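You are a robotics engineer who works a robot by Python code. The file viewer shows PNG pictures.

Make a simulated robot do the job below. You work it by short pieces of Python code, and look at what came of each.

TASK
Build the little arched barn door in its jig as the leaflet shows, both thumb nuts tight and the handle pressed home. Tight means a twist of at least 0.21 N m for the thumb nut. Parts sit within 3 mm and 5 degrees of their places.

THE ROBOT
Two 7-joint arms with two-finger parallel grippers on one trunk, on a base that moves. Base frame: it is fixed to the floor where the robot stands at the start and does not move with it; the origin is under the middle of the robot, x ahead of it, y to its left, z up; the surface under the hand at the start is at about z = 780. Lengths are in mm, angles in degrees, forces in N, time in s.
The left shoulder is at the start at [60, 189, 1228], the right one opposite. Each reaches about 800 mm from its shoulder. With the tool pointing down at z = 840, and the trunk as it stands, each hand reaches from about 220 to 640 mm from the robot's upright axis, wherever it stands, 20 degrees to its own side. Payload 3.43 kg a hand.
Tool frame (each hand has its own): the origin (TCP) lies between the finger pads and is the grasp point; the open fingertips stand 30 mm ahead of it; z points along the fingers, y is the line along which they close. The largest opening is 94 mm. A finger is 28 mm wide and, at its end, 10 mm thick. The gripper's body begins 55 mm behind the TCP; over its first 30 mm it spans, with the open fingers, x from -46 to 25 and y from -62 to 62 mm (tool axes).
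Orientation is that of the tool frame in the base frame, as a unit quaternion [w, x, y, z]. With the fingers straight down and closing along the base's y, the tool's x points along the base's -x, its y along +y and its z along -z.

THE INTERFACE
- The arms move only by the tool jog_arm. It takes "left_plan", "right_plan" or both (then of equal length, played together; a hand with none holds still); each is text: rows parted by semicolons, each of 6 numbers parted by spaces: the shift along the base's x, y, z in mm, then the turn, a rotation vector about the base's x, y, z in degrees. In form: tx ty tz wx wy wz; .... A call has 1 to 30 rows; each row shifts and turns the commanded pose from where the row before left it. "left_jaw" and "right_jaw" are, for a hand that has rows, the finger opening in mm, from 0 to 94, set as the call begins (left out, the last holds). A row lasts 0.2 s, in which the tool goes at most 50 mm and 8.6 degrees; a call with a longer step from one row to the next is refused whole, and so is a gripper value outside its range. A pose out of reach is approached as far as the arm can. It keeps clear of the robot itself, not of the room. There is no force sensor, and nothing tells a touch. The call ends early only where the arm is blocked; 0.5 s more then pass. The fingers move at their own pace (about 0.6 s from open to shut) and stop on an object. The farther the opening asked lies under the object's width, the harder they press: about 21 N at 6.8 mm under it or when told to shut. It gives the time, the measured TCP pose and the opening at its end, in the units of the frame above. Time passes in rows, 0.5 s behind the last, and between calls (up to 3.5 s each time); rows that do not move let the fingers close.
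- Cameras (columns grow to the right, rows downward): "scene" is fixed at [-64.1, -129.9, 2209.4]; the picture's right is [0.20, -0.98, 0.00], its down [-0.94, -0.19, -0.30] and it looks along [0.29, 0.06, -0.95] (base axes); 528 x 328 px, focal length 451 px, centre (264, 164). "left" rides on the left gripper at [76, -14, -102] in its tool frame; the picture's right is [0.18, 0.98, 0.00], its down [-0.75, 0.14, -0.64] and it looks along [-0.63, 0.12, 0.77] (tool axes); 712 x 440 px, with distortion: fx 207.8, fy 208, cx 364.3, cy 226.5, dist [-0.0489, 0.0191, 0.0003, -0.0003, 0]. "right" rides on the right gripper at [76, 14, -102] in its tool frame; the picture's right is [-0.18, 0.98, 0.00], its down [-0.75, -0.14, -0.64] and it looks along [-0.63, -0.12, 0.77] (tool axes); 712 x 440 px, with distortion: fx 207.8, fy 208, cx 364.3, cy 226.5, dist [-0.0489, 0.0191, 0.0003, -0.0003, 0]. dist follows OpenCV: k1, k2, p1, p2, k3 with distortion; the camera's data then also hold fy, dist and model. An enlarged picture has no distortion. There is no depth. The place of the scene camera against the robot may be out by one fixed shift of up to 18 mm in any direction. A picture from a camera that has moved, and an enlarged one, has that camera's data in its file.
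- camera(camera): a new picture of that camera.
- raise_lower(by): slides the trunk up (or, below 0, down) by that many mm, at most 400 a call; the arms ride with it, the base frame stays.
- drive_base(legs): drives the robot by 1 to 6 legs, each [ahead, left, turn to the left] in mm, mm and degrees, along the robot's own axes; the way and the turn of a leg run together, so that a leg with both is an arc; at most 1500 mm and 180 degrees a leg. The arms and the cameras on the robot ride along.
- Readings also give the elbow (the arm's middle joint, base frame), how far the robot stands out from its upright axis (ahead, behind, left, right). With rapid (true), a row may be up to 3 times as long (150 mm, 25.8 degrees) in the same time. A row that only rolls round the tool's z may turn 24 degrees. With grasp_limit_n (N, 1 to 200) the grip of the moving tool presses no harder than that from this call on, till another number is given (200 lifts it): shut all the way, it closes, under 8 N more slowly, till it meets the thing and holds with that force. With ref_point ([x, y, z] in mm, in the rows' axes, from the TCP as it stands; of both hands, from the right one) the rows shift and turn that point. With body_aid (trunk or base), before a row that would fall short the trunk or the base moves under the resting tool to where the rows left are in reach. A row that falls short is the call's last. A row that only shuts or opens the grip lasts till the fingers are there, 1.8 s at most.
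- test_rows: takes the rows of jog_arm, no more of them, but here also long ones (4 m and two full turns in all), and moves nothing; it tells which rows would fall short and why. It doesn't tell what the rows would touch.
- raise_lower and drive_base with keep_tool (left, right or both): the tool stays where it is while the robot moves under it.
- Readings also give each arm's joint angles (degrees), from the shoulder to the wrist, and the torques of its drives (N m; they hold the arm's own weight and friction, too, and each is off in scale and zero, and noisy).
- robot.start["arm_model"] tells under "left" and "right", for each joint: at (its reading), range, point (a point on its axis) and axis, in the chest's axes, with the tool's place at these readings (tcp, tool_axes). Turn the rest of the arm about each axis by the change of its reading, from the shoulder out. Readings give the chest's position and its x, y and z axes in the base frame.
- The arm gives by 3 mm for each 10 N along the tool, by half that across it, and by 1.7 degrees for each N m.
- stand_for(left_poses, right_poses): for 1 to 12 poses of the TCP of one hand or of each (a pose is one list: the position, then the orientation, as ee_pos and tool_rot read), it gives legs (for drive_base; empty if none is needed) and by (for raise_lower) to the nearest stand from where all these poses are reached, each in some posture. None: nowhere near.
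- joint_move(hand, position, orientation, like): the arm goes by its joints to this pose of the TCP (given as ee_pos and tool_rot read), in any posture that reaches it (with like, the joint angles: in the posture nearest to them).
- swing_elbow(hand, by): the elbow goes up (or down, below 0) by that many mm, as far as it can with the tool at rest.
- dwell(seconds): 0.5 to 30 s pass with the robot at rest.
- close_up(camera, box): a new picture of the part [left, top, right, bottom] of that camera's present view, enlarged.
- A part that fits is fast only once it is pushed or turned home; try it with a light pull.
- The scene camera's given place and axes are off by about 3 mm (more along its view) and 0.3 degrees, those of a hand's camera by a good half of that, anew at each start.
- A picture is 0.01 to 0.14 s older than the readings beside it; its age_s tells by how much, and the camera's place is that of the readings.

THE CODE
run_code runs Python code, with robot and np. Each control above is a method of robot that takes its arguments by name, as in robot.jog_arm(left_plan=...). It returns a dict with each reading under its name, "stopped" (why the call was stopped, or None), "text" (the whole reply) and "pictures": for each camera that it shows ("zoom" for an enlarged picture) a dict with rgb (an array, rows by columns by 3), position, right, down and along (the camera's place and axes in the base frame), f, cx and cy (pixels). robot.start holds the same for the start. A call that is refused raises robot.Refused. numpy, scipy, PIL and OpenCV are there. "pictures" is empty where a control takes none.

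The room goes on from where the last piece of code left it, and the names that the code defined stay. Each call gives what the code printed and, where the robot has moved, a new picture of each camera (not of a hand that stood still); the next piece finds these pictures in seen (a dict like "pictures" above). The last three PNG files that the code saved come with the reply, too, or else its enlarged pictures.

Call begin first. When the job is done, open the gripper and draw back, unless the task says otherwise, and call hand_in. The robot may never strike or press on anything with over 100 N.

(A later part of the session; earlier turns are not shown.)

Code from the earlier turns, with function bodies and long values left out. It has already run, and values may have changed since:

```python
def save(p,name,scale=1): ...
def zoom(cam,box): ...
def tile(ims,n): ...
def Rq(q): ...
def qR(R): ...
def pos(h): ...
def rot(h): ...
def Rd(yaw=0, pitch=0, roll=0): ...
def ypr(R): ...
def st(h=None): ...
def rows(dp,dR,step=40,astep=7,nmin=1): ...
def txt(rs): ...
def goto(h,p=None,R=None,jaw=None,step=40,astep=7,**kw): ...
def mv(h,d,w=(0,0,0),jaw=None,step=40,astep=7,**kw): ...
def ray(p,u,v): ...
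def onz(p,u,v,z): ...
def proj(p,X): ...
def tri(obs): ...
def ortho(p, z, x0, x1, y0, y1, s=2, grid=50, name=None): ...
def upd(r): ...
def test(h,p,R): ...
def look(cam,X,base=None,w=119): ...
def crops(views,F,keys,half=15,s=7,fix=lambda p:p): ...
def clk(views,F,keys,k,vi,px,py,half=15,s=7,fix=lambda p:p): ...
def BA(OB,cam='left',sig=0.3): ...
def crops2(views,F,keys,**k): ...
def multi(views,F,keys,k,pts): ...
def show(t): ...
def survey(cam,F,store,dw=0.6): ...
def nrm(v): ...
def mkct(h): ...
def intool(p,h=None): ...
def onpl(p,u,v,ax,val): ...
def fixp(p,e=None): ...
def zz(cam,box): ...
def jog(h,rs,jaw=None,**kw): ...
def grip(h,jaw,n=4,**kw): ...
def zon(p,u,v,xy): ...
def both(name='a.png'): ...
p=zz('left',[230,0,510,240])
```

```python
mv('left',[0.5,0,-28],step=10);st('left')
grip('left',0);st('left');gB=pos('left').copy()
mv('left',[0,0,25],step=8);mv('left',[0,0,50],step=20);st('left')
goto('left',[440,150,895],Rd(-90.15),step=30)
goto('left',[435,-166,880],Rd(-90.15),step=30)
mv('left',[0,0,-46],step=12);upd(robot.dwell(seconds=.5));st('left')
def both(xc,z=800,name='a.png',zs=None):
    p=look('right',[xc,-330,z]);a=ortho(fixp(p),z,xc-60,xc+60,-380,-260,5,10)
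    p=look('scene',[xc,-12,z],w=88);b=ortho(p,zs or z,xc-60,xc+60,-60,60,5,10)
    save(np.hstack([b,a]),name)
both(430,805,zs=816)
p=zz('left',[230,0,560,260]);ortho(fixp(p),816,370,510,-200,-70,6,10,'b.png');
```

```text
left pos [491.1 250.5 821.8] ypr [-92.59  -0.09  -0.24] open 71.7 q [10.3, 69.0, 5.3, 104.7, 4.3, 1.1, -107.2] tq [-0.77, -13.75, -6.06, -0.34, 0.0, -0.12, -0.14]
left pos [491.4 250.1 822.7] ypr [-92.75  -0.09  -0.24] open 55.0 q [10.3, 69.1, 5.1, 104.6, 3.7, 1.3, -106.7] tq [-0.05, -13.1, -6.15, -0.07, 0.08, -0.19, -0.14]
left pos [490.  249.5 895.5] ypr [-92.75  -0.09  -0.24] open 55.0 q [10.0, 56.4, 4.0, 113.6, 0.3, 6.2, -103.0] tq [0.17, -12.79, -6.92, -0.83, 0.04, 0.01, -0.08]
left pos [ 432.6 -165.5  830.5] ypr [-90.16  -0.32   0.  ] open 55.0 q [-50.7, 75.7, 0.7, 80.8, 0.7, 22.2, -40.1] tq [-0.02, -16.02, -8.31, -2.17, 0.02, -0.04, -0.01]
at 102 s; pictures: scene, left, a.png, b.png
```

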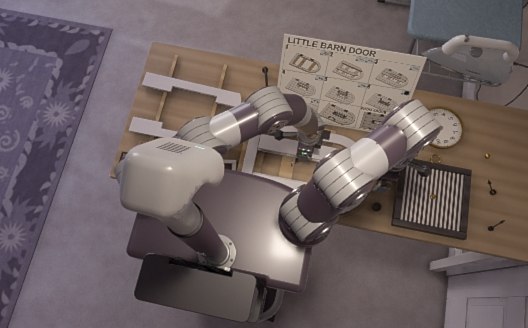

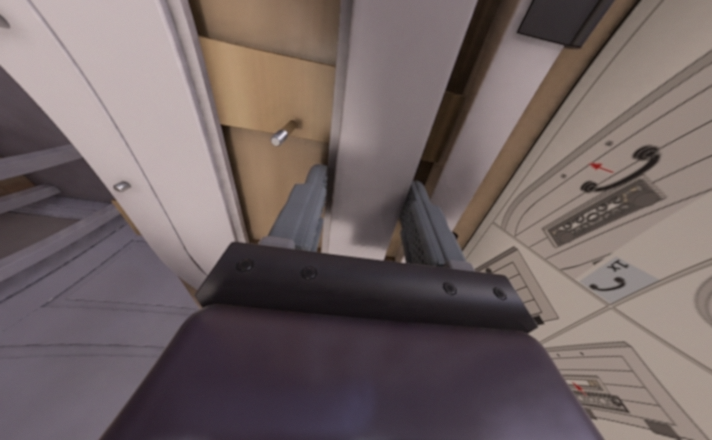

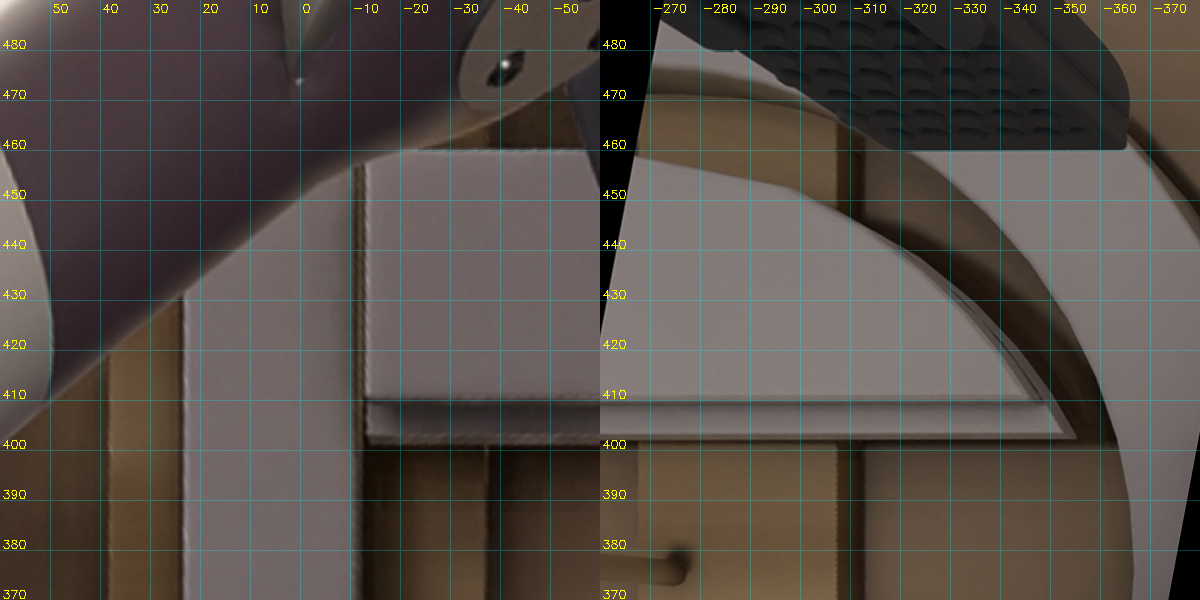

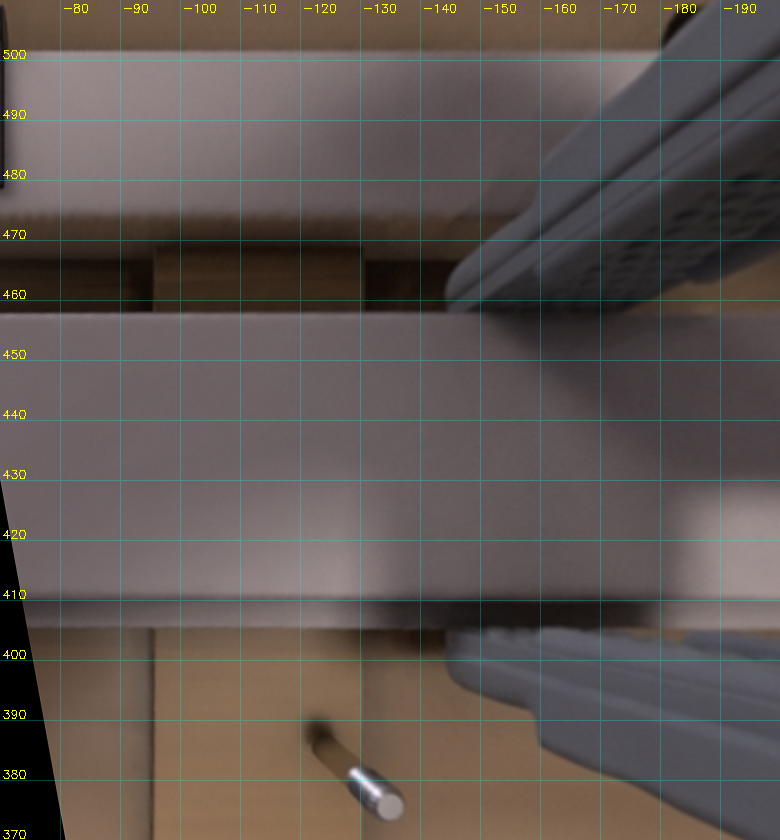

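```python
mv('left',[2,1,-6],step=3);st('left')
mv('left',[0,0,-3],step=1.5);st('left')
mv('left',[0,0,-2],step=1.5);st('left')
both(430,800)
```

```text
left pos [ 434.5 -163.5  826.8] ypr [-90.16  -0.49   0.  ] open 55.0 q [-50.4, 76.8, 0.7, 79.9, 0.7, 22.1, -40.4] tq [-0.36, -15.35, -8.29, -2.01, 0.01, 0.04, -0.02]
left pos [ 434.9 -165.5  820.5] ypr [-90.16  -0.32   0.  ] open 55.0 q [-50.4, 77.6, 0.7, 79.0, 0.7, 22.3, -40.4] tq [-0.1, -16.33, -8.29, -1.89, 0.0, -0.1, -0.03]
left pos [ 434.2 -164.3  820.3] ypr [-90.08  -0.24  -0.08] open 55.0 q [-50.5, 77.8, 0.6, 78.8, 0.5, 22.4, -40.2] tq [-0.41, -15.57, -8.48, -2.05, 0.07, -0.26, -0.07]
at 105 s; pictures: scene, left, a.png
```

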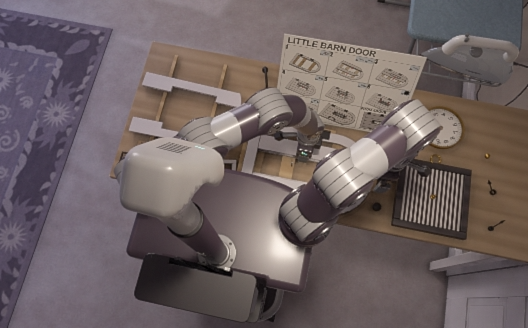

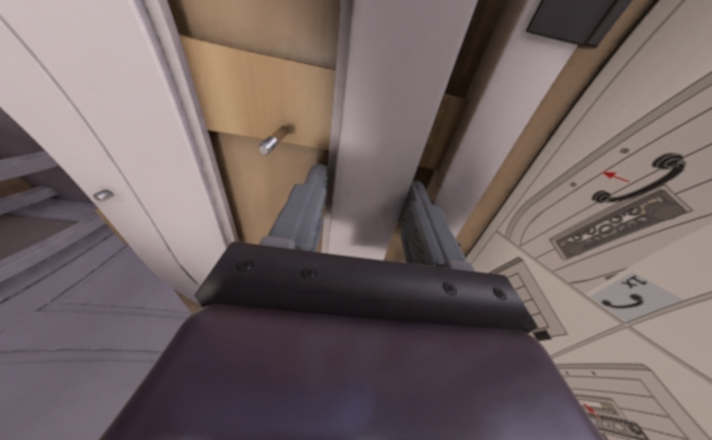

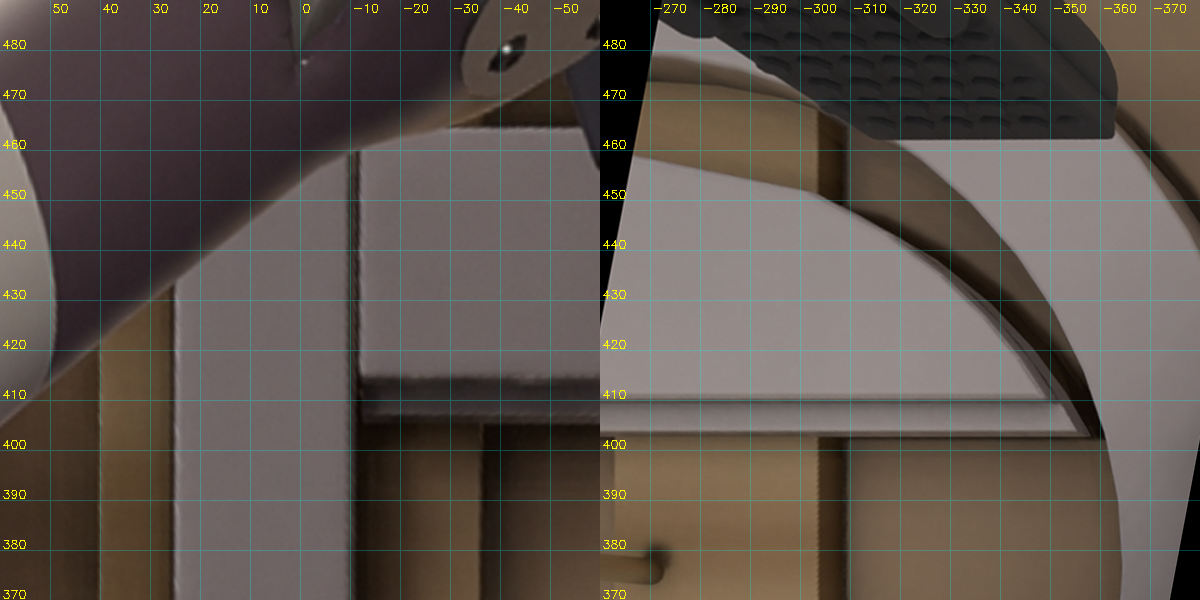

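```python
grip('left',63,n=3);st('left')
mv('left',[0,0,42],step=10)
goto('left',[391,-180,862],Rd(-90.15),jaw=0,step=20)
mv('left',[0,0,-43],step=10);st('left')
mv('left',[14,0.5,0],step=3);st('left')
mv('left',[8,1,0],step=2);st('left')
both(440,800)
p=zz('left',[230,0,560,260]);ortho(fixp(p),800,370,510,-200,-70,6,10,'b.png');
```

```text
left pos [ 434.8 -166.   819.9] ypr [-90.08  -0.16   0.  ] open 62.9 q [-50.5, 78.0, 0.6, 78.5, 0.5, 22.7, -40.2] tq [-0.15, -15.65, -8.2, -1.6, 0.02, -0.06, -0.07]
left pos [ 389.9 -179.   819.8] ypr [-90.32  -0.08  -0.24] open 0.0 q [-56.1, 75.2, 3.3, 81.7, 0.7, 19.6, -34.7] tq [-0.43, -14.88, -7.6, -1.5, -0.01, -0.09, -0.03]
left pos [ 405.5 -177.9  819. ] ypr [-90.32  -0.08  -0.24] open 0.0 q [-54.6, 76.4, 2.7, 79.6, 0.7, 21.3, -36.3] tq [-0.06, -15.85, -8.0, -1.59, -0.03, -0.09, -0.05]
left pos [ 413.8 -177.7  820.3] ypr [-90.32  -0.08  -0.24] open 0.0 q [-53.6, 76.8, 2.3, 78.5, 0.6, 22.3, -37.1] tq [0.39, -15.4, -8.17, -1.9, 0.04, -0.08, -0.12]
at 113 s; pictures: scene, left, a.png, b.png
```

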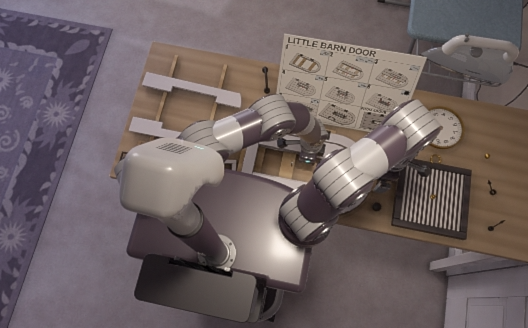

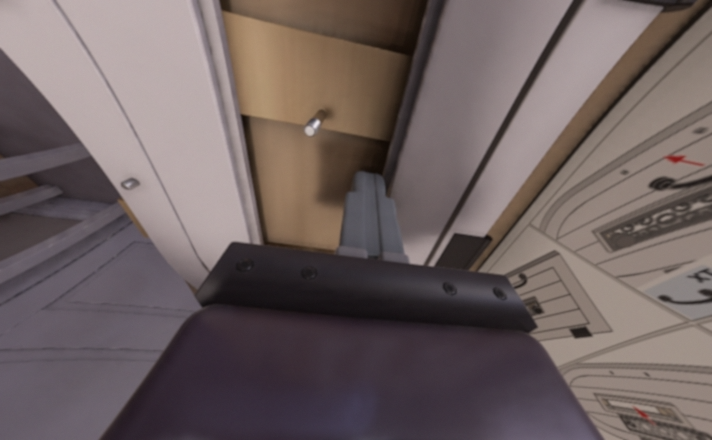

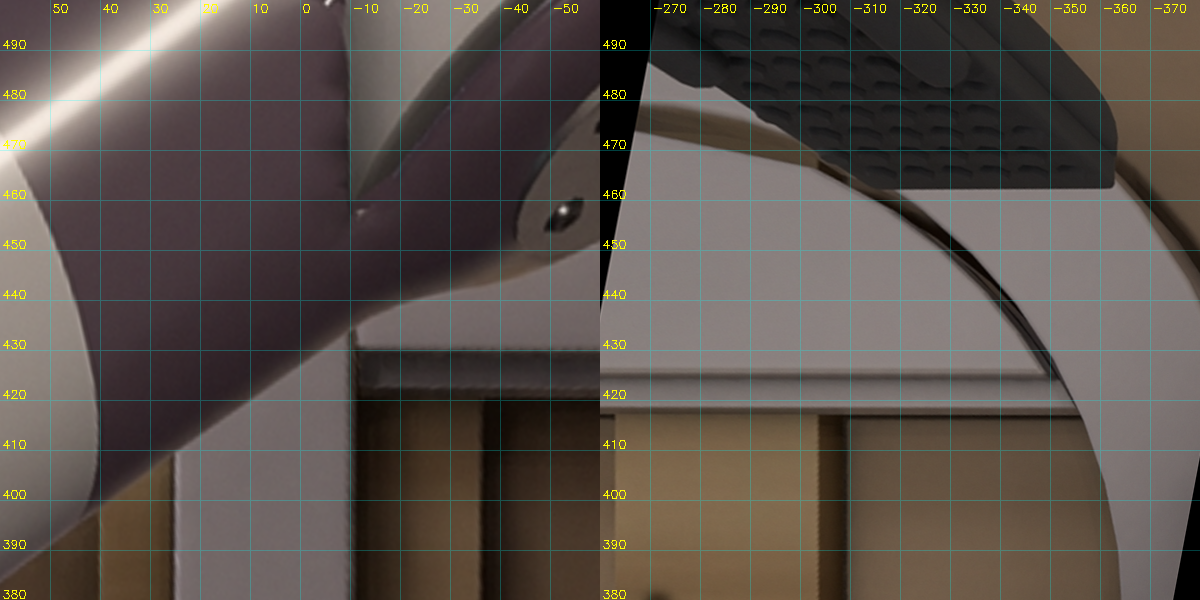

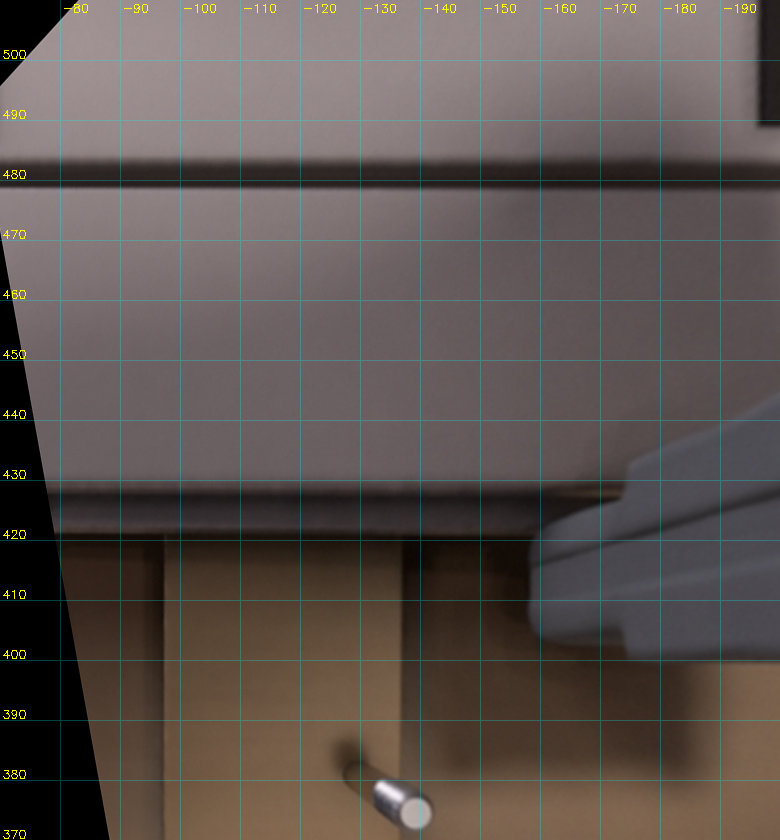

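```python
mv('left',[5,1,0],step=1.5);st('left')
p=zz('left',[230,0,560,260]);ortho(fixp(p),800,370,510,-200,-70,6,10,'b.png');
mv('left',[-6,0,0],step=3);mv('left',[-10,0,70],step=20)
goto('left',[392,-60,880],Rd(-90.15),jaw=94);upd(robot.dwell(seconds=.5));st('left')
p=zz('left',[200,0,600,250]);ortho(fixp(p),800,260,500,-140,20,4,10,'c.png');
p=zz('right',[260,130,480,266]);ortho(fixp(p),800,260,500,-400,-240,4,10,'a.png');
```

```text
left pos [ 417.5 -177.5  819.8] ypr [-90.32  -0.08  -0.24] open 0.0 q [-53.1, 77.1, 2.1, 78.0, 0.6, 22.7, -37.6] tq [0.55, -15.43, -8.49, -2.64, 0.0, -0.09, -0.11]
left pos [391.5 -60.6 876.6] ypr [-90.16   0.08  -0.08] open 93.6 q [-45.4, 54.7, 13.1, 106.9, -1.0, 5.2, -43.8] tq [-0.07, -12.84, -6.74, -0.56, -0.05, 0.03, -0.04]
at 118 s; pictures: scene, left, b.png, c.png, a.png
```

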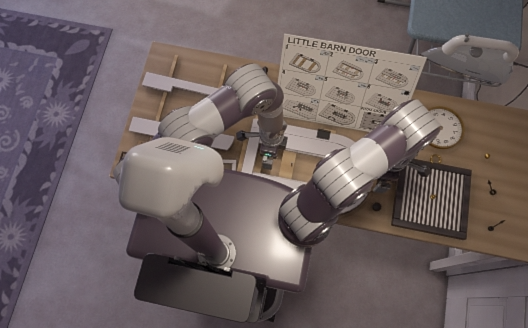

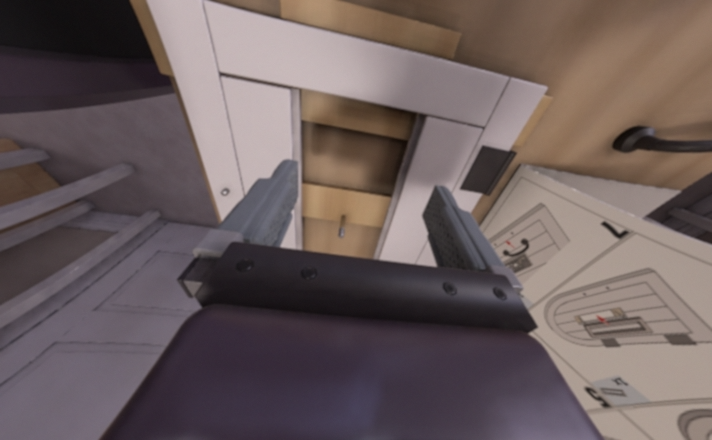

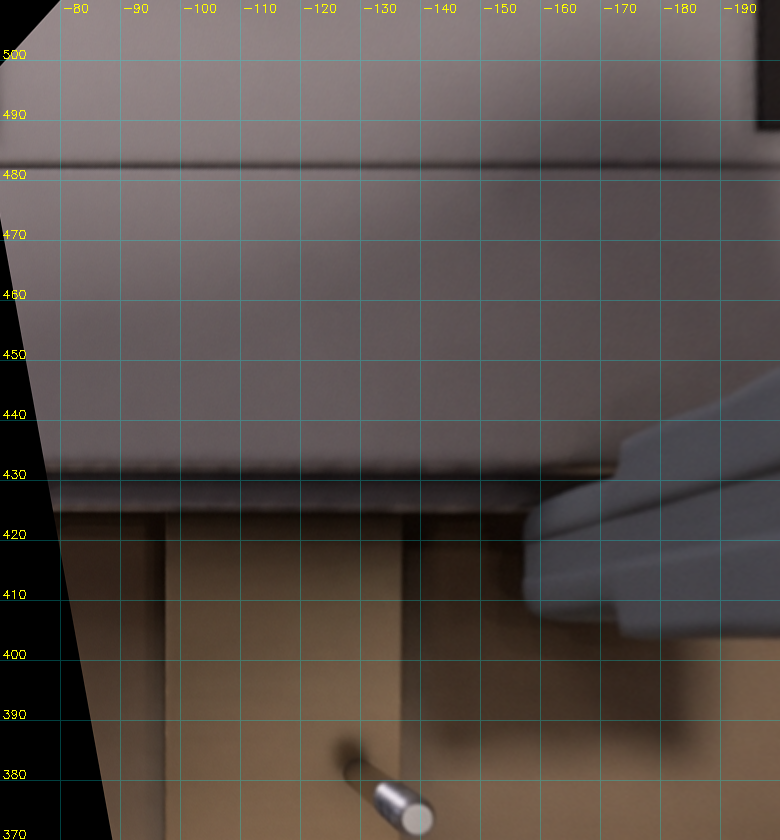

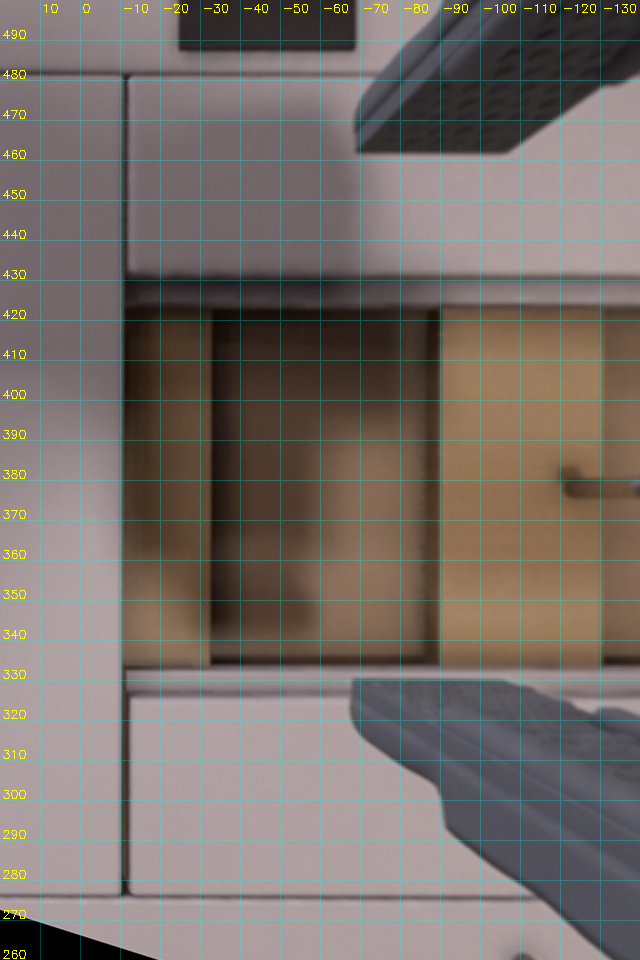

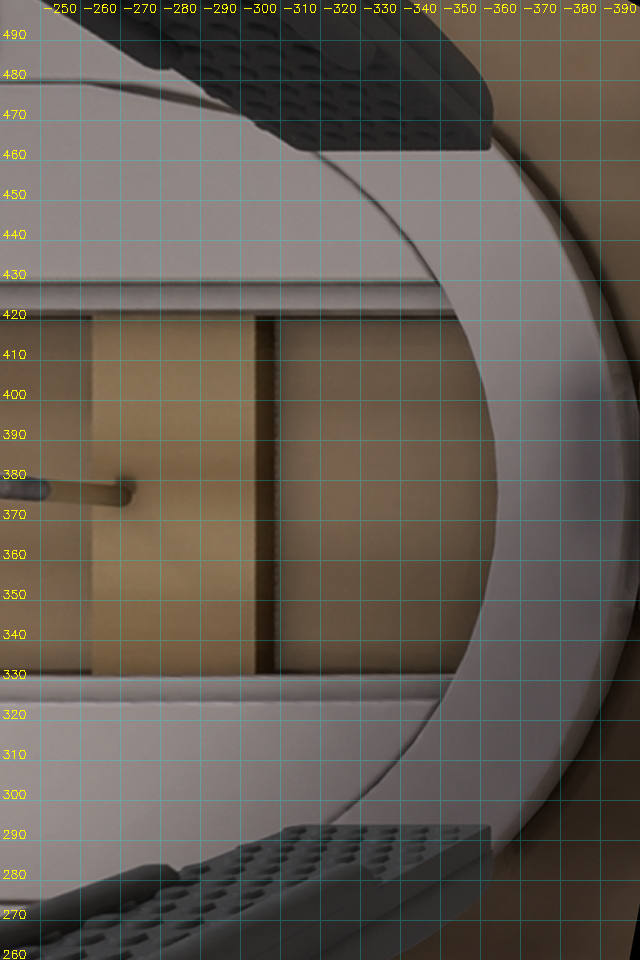

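```python
goto('left',[424,90,890],Rd(-90));upd(robot.dwell(seconds=.5))
p=zz('left',[240,30,520,240]);a=ortho(fixp(p),802.5,370,450,50,190,8,10);PA1=p
goto('left',[424,355,890],Rd(-90));upd(robot.dwell(seconds=.5))
p=zz('left',[240,30,520,240]);b=ortho(fixp(p),802.5,370,450,300,440,8,10);PA2=p
save(np.vstack([a,b]),'a.png')
```

```text
at 122 s; pictures: scene, left, a.png
```

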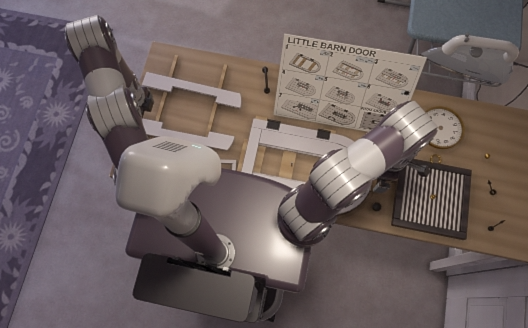

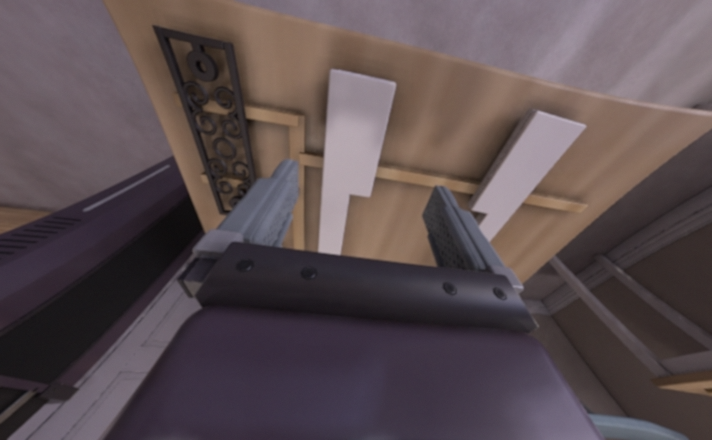

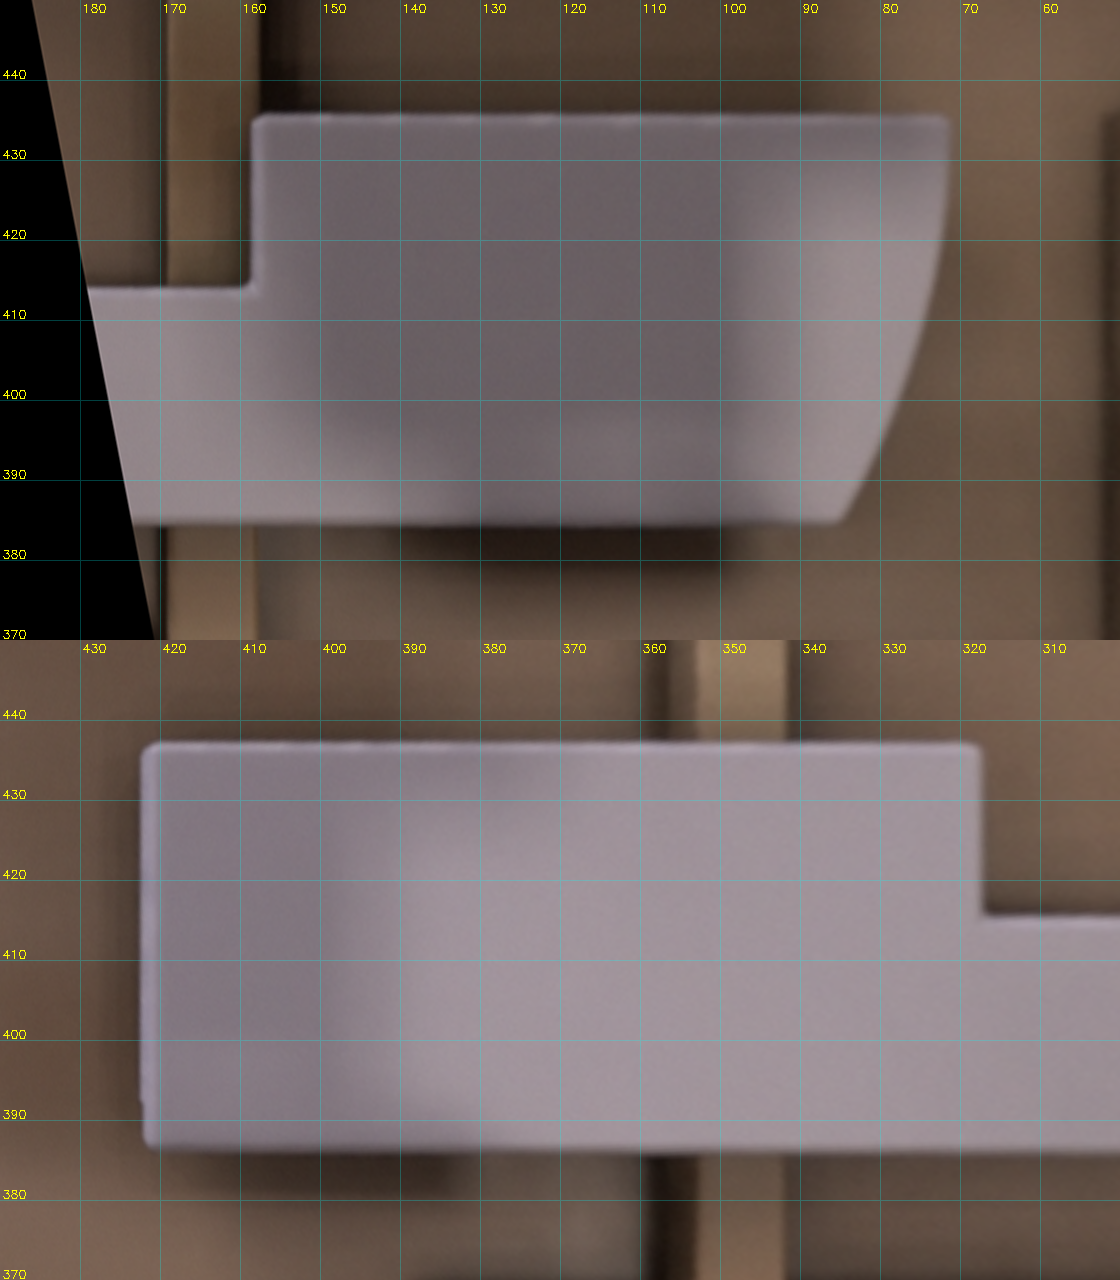

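```python
goto('left',[400.5,250,860],Rd(-90.25),jaw=48)
mv('left',[0,0,-20],step=8);st('left')
d=np.array([400.5,250,828])-pos('left');mv('left',d,step=3);upd(robot.dwell(seconds=.5));st('left')
p=zz('left',[290,130,440,223]);save(p,'a.png',2)
p=zz('left',[240,0,520,240]);ortho(fixp(p),802.5,370,450,220,340,8,10,'b.png');
```

```text
left pos [401.6 251.2 840.3] ypr [-90.16  -0.16  -0.16] open 48.4 q [13.8, 56.3, 23.0, 114.9, -0.8, -14.2, -103.3] tq [0.5, -11.22, -4.91, 1.69, -0.02, -0.11, -0.06]
left pos [398.6 248.8 826.1] ypr [-90.16  -0.24  -0.08] open 48.4 q [13.5, 58.6, 23.5, 113.0, -0.7, -15.2, -103.0] tq [-0.01, -11.29, -5.07, 1.23, 0.05, -0.09, -0.07]
at 125 s; pictures: scene, left, a.png, b.png
```

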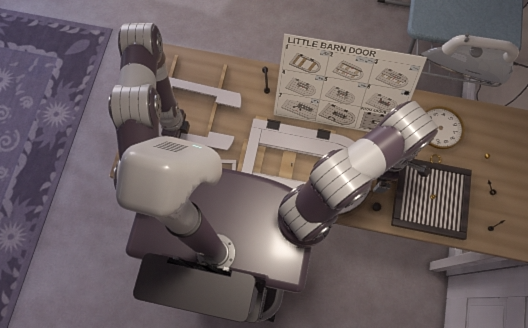

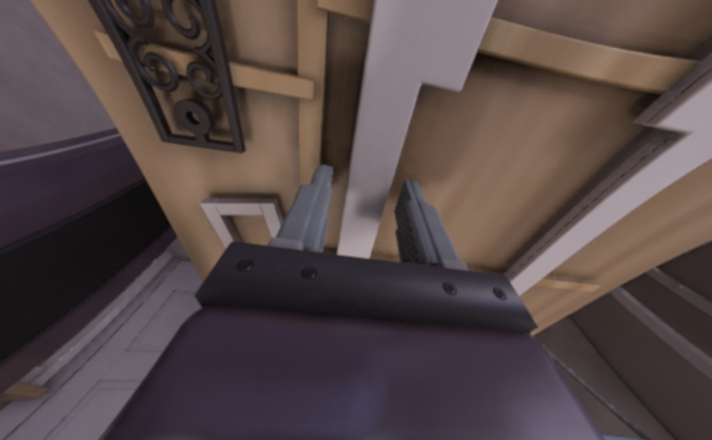

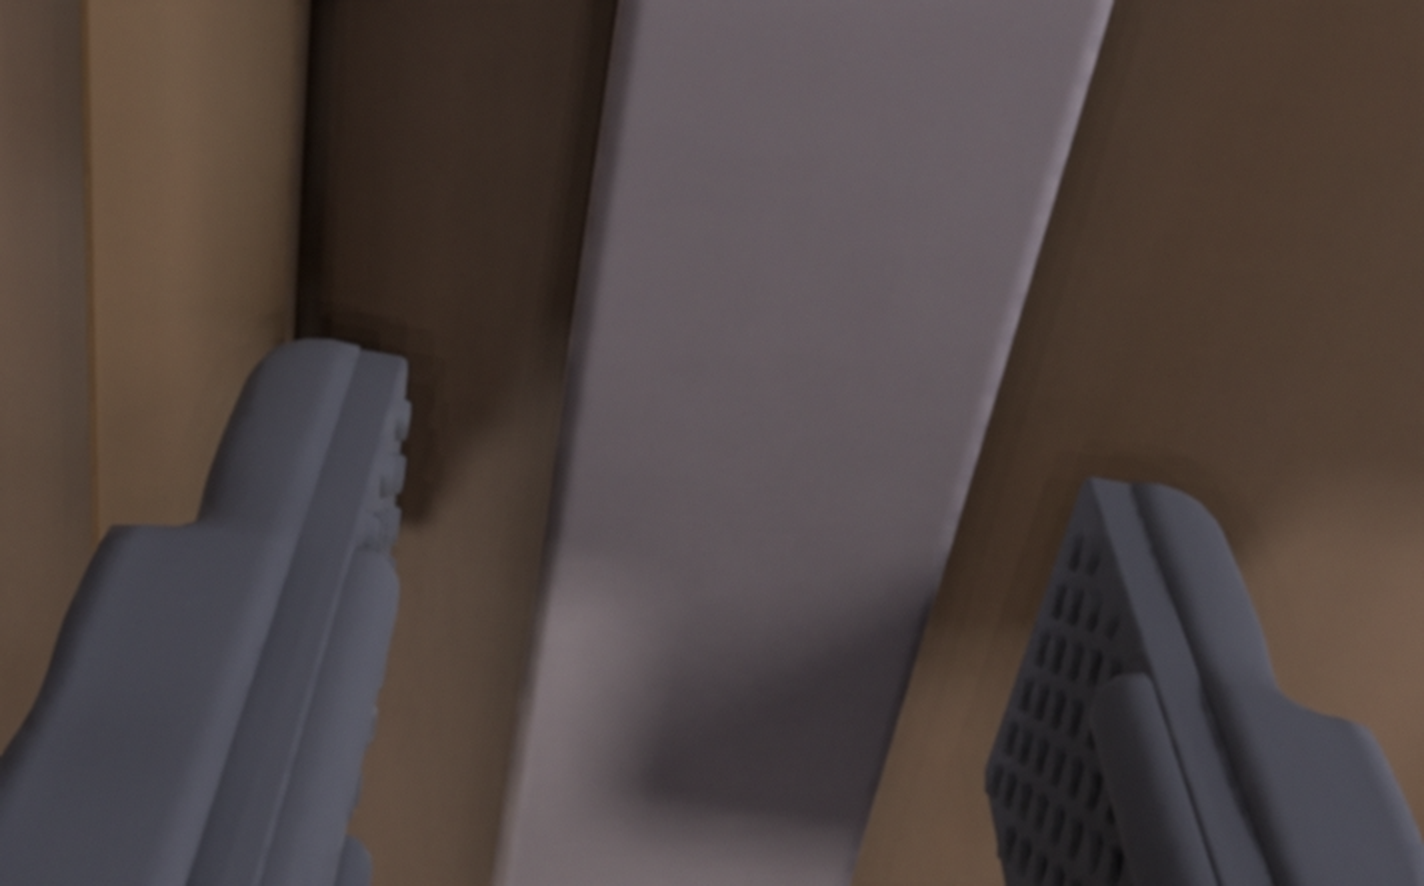

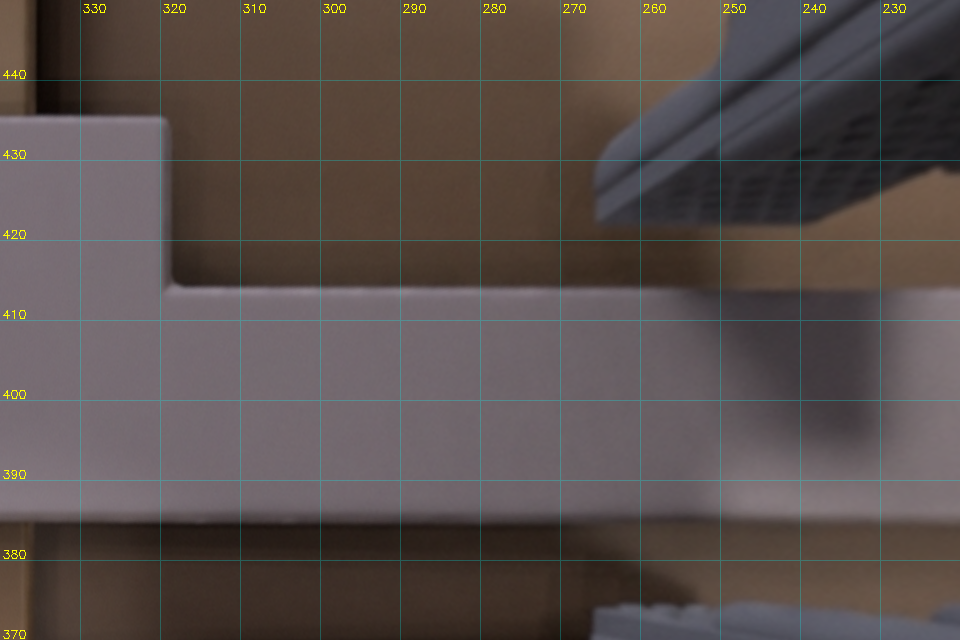

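```python
mv('left',[1,0,0]);grip('left',0);st('left');gA=pos('left').copy()
GA0=zz('left',[290,30,510,240])
mv('left',[0,0,12],step=4);upd(robot.dwell(seconds=.5));st('left')
GA1=zz('left',[290,30,510,240])
def toolortho(p,zt,half=(-40,40,-40,100),s=6):
    # picture on the tool plane z=zt: up = tool +y, left = tool +x
    q=intool(p);M=np.array([[0,1,0],[1,0,0],[0,0,-1.]])
    for a in('position','right','down','along'): q[a]=M@q[a]
    return ortho(q,-zt,half[0],half[1],half[2],half[3],s,10)
save(np.vstack([toolortho(GA0,25,s=7),toolortho(GA1,25,s=7)]),'a.png')
p=zz('left',[310,140,429,214]);save(p,'b.png',2)
```

```text
left pos [400.2 247.6 826.1] ypr [-90.   0.   0.] open 28.9 q [13.3, 58.7, 23.4, 112.8, -0.5, -14.9, -102.9] tq [-0.39, -10.72, -4.64, 1.39, 0.09, -0.07, -0.13]
left pos [400.9 248.5 837.9] ypr [-90.24  -0.16  -0.16] open 28.9 q [13.3, 56.4, 23.3, 114.6, -0.5, -14.3, -103.0] tq [0.19, -11.58, -5.02, 1.27, 0.14, -0.09, -0.11]
at 128 s; pictures: scene, left, a.png, b.png
```

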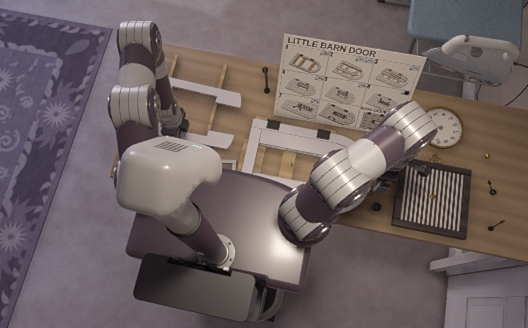

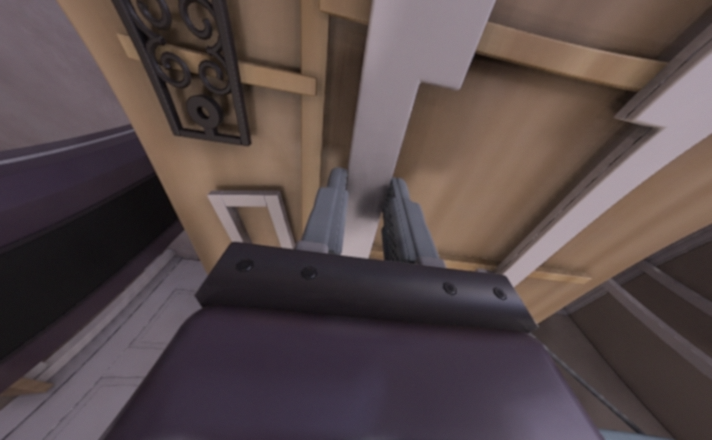

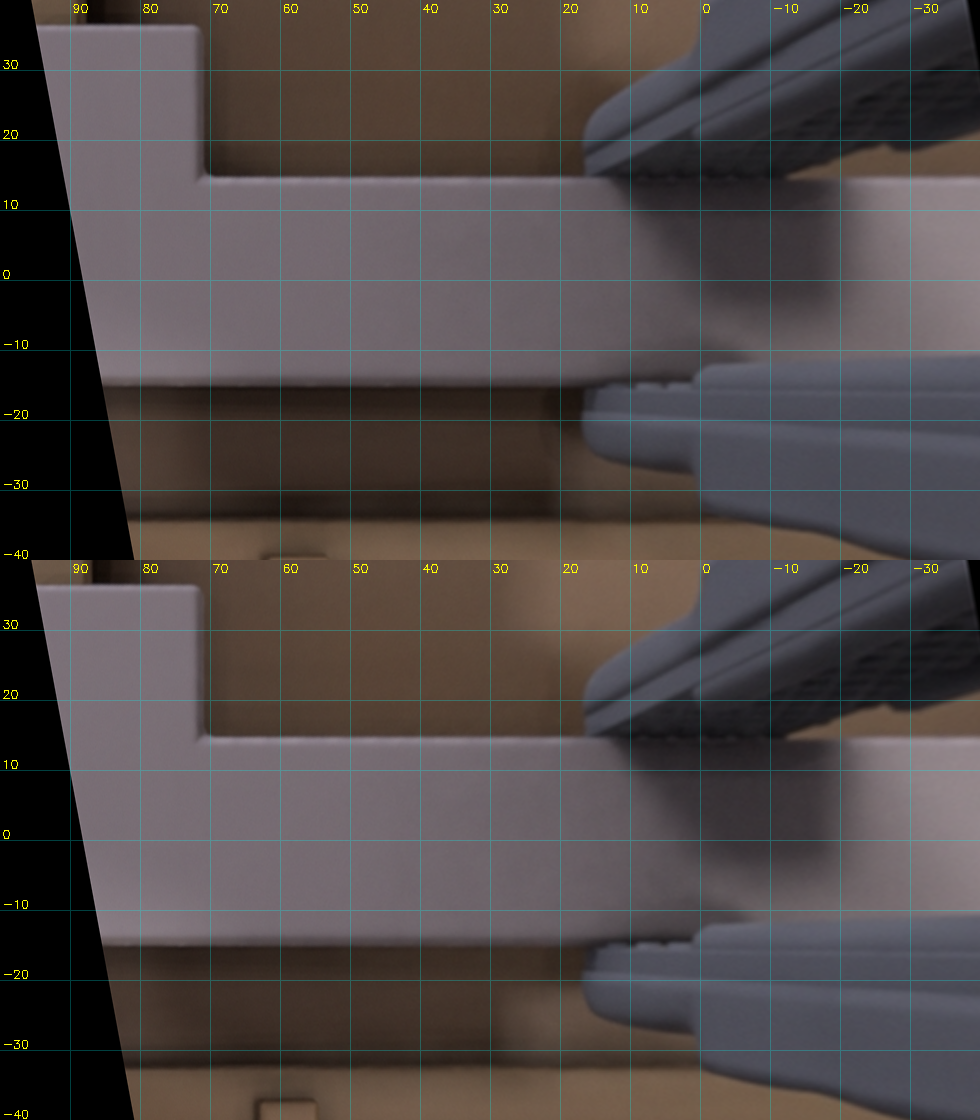

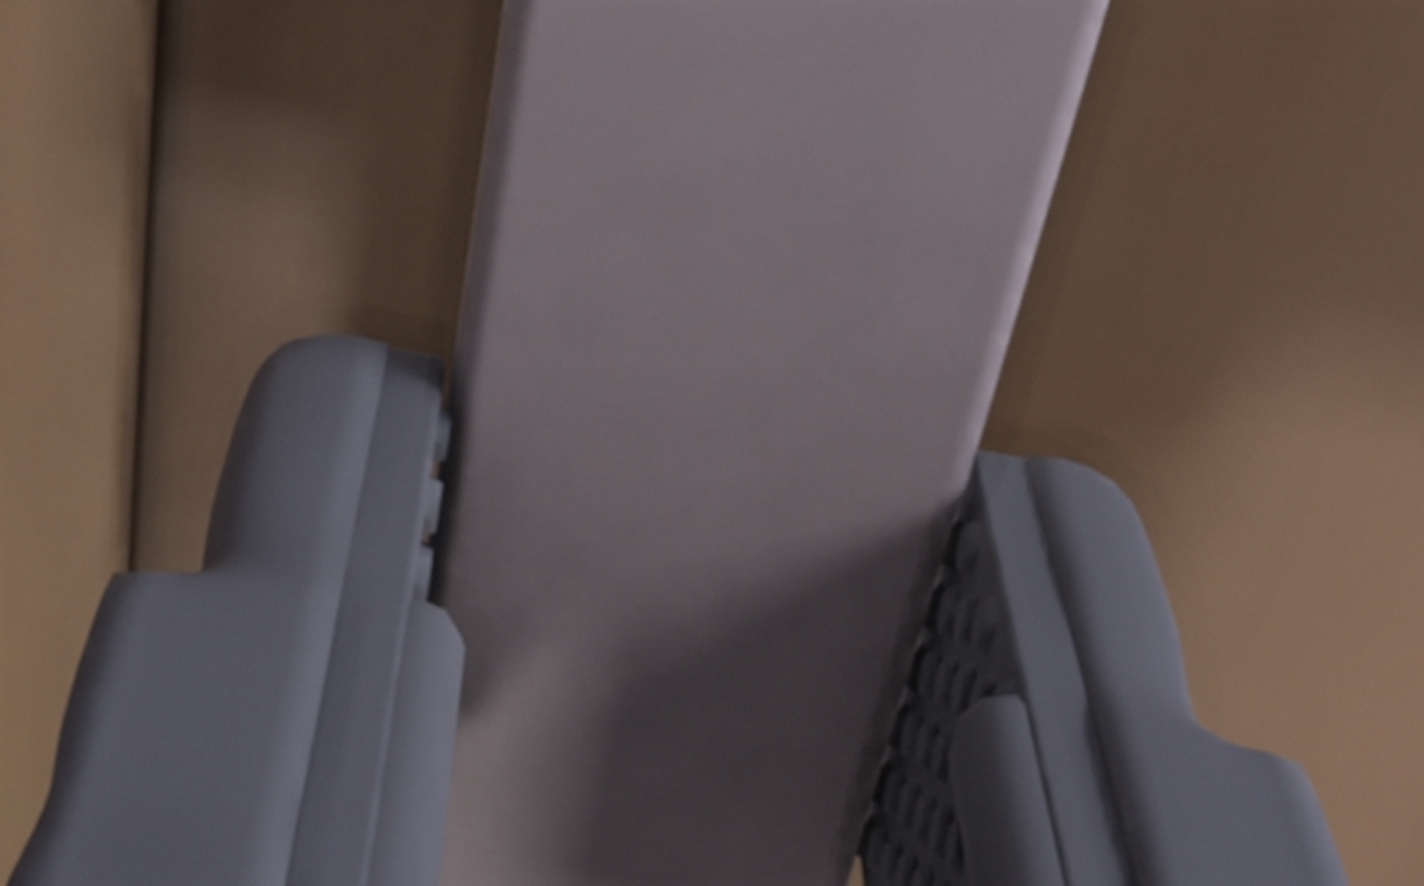

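```python
mv('left',[0,0,50],step=12)
goto('left',[380,50,888],Rd(-90.15),step=25)
goto('left',[343,-188,880],Rd(-90.15),step=25)
mv('left',[0,0,-20],step=8);st('left')
d=np.array([342.7,-188,843])-pos('left');mv('left',d,step=5);upd(robot.dwell(seconds=.5));st('left')
zt=pos('left')[2]-25
both(352,zt-10,zs=zt)
p=zz('left',[230,0,560,260]);ortho(fixp(p),zt,300,420,-220,-90,7,10,'b.png');ortho(fixp(p),800,300,420,-220,-90,7,10,'c.png');
```

```text
left pos [ 344.  -188.3  860.3] ypr [-90.16  -0.16  -0.16] open 28.9 q [-62.1, 64.0, 10.0, 87.4, 0.4, 18.5, -28.4] tq [-0.15, -15.44, -7.68, -1.78, 0.04, -0.12, -0.09]
left pos [ 342.1 -188.3  843.2] ypr [-90.16  -0.16  -0.16] open 28.9 q [-62.3, 66.9, 10.3, 85.2, 0.4, 17.6, -28.3] tq [0.05, -15.14, -7.76, -1.86, -0.01, -0.01, -0.06]
at 137 s; pictures: scene, left, a.png, b.png, c.png
```

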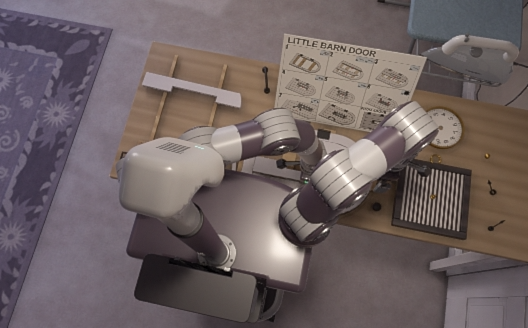

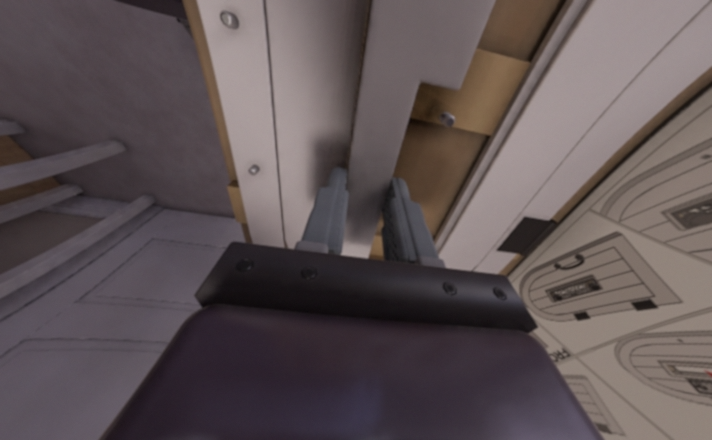

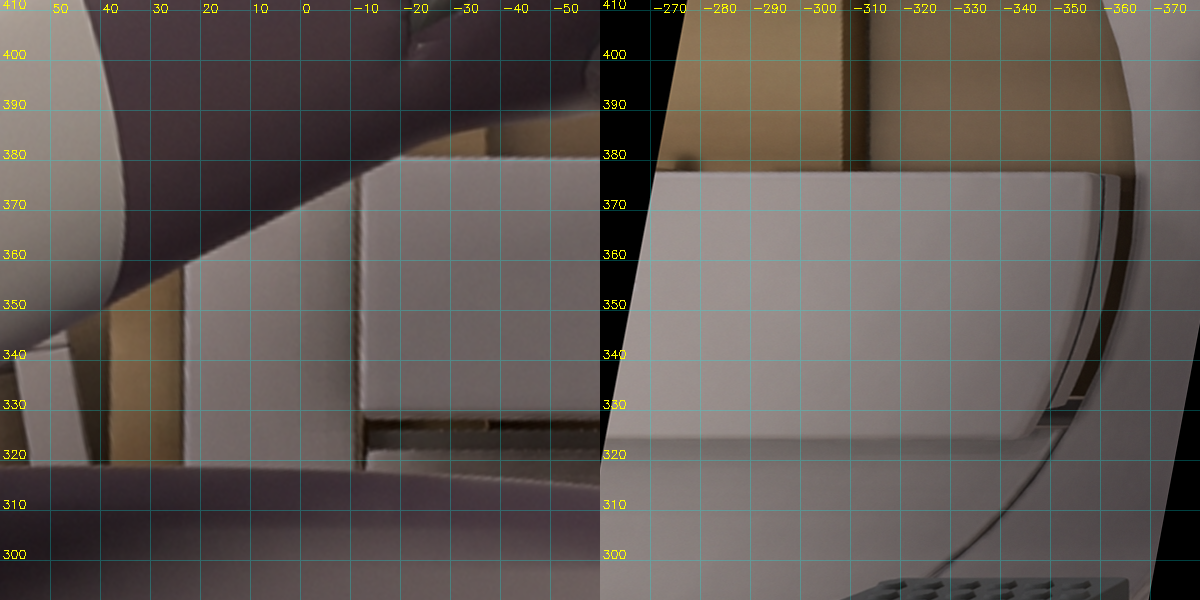

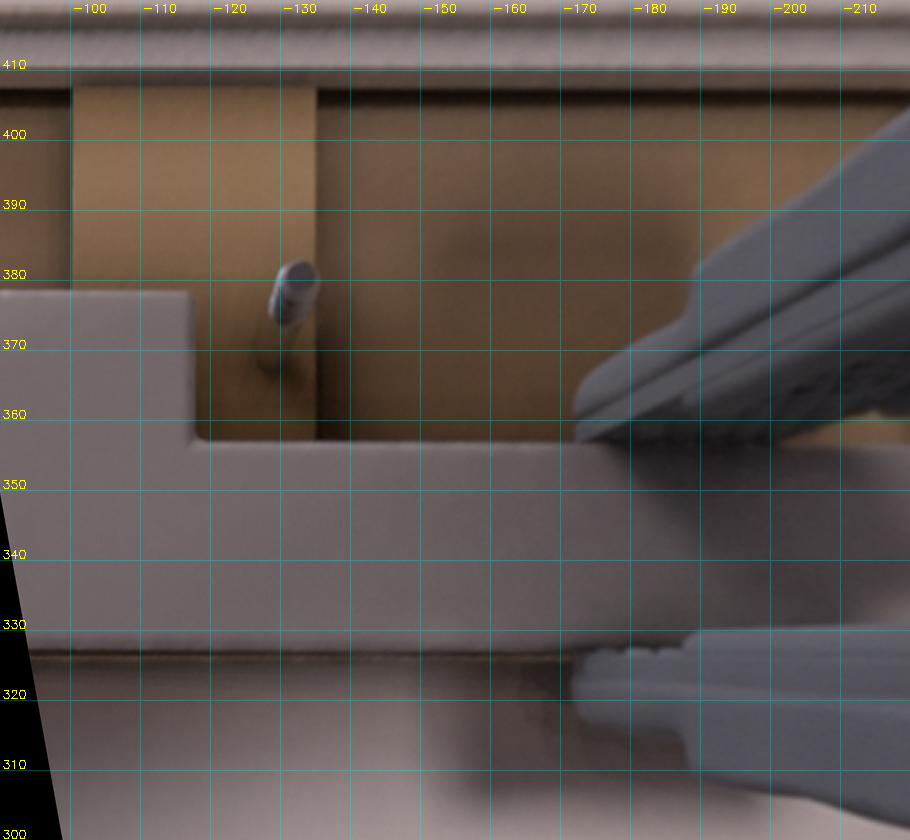

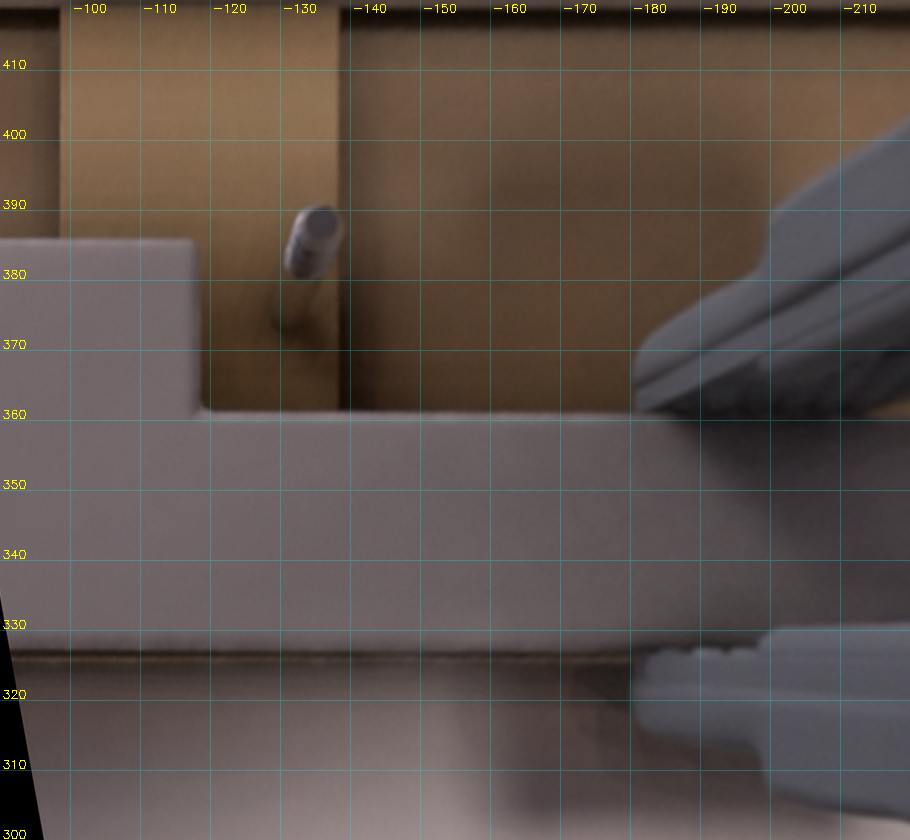

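```python
mv('left',[0,0.7,-7],step=2.5);st('left')
mv('left',[0,0,-4],step=1.5);upd(robot.dwell(seconds=.5));st('left')
zt=pos('left')[2]-25
both(352,800,zs=zt)
p=zz('left',[290,30,510,240]);a=toolortho(p,25,s=7);save(a,'b.png')
```

```text
left pos [ 342.4 -187.2  836.9] ypr [-90.16  -0.16  -0.16] open 28.9 q [-62.1, 67.8, 10.5, 84.6, 0.5, 17.0, -28.5] tq [0.15, -15.23, -7.73, -1.66, -0.07, -0.05, -0.01]
left pos [ 342.9 -186.5  832. ] ypr [-90.24   0.     0.  ] open 28.9 q [-62.2, 68.4, 10.5, 84.0, 0.4, 16.9, -28.3] tq [0.24, -15.15, -8.06, -1.53, 0.02, -0.05, -0.09]
at 139 s; pictures: scene, left, a.png, b.png
```

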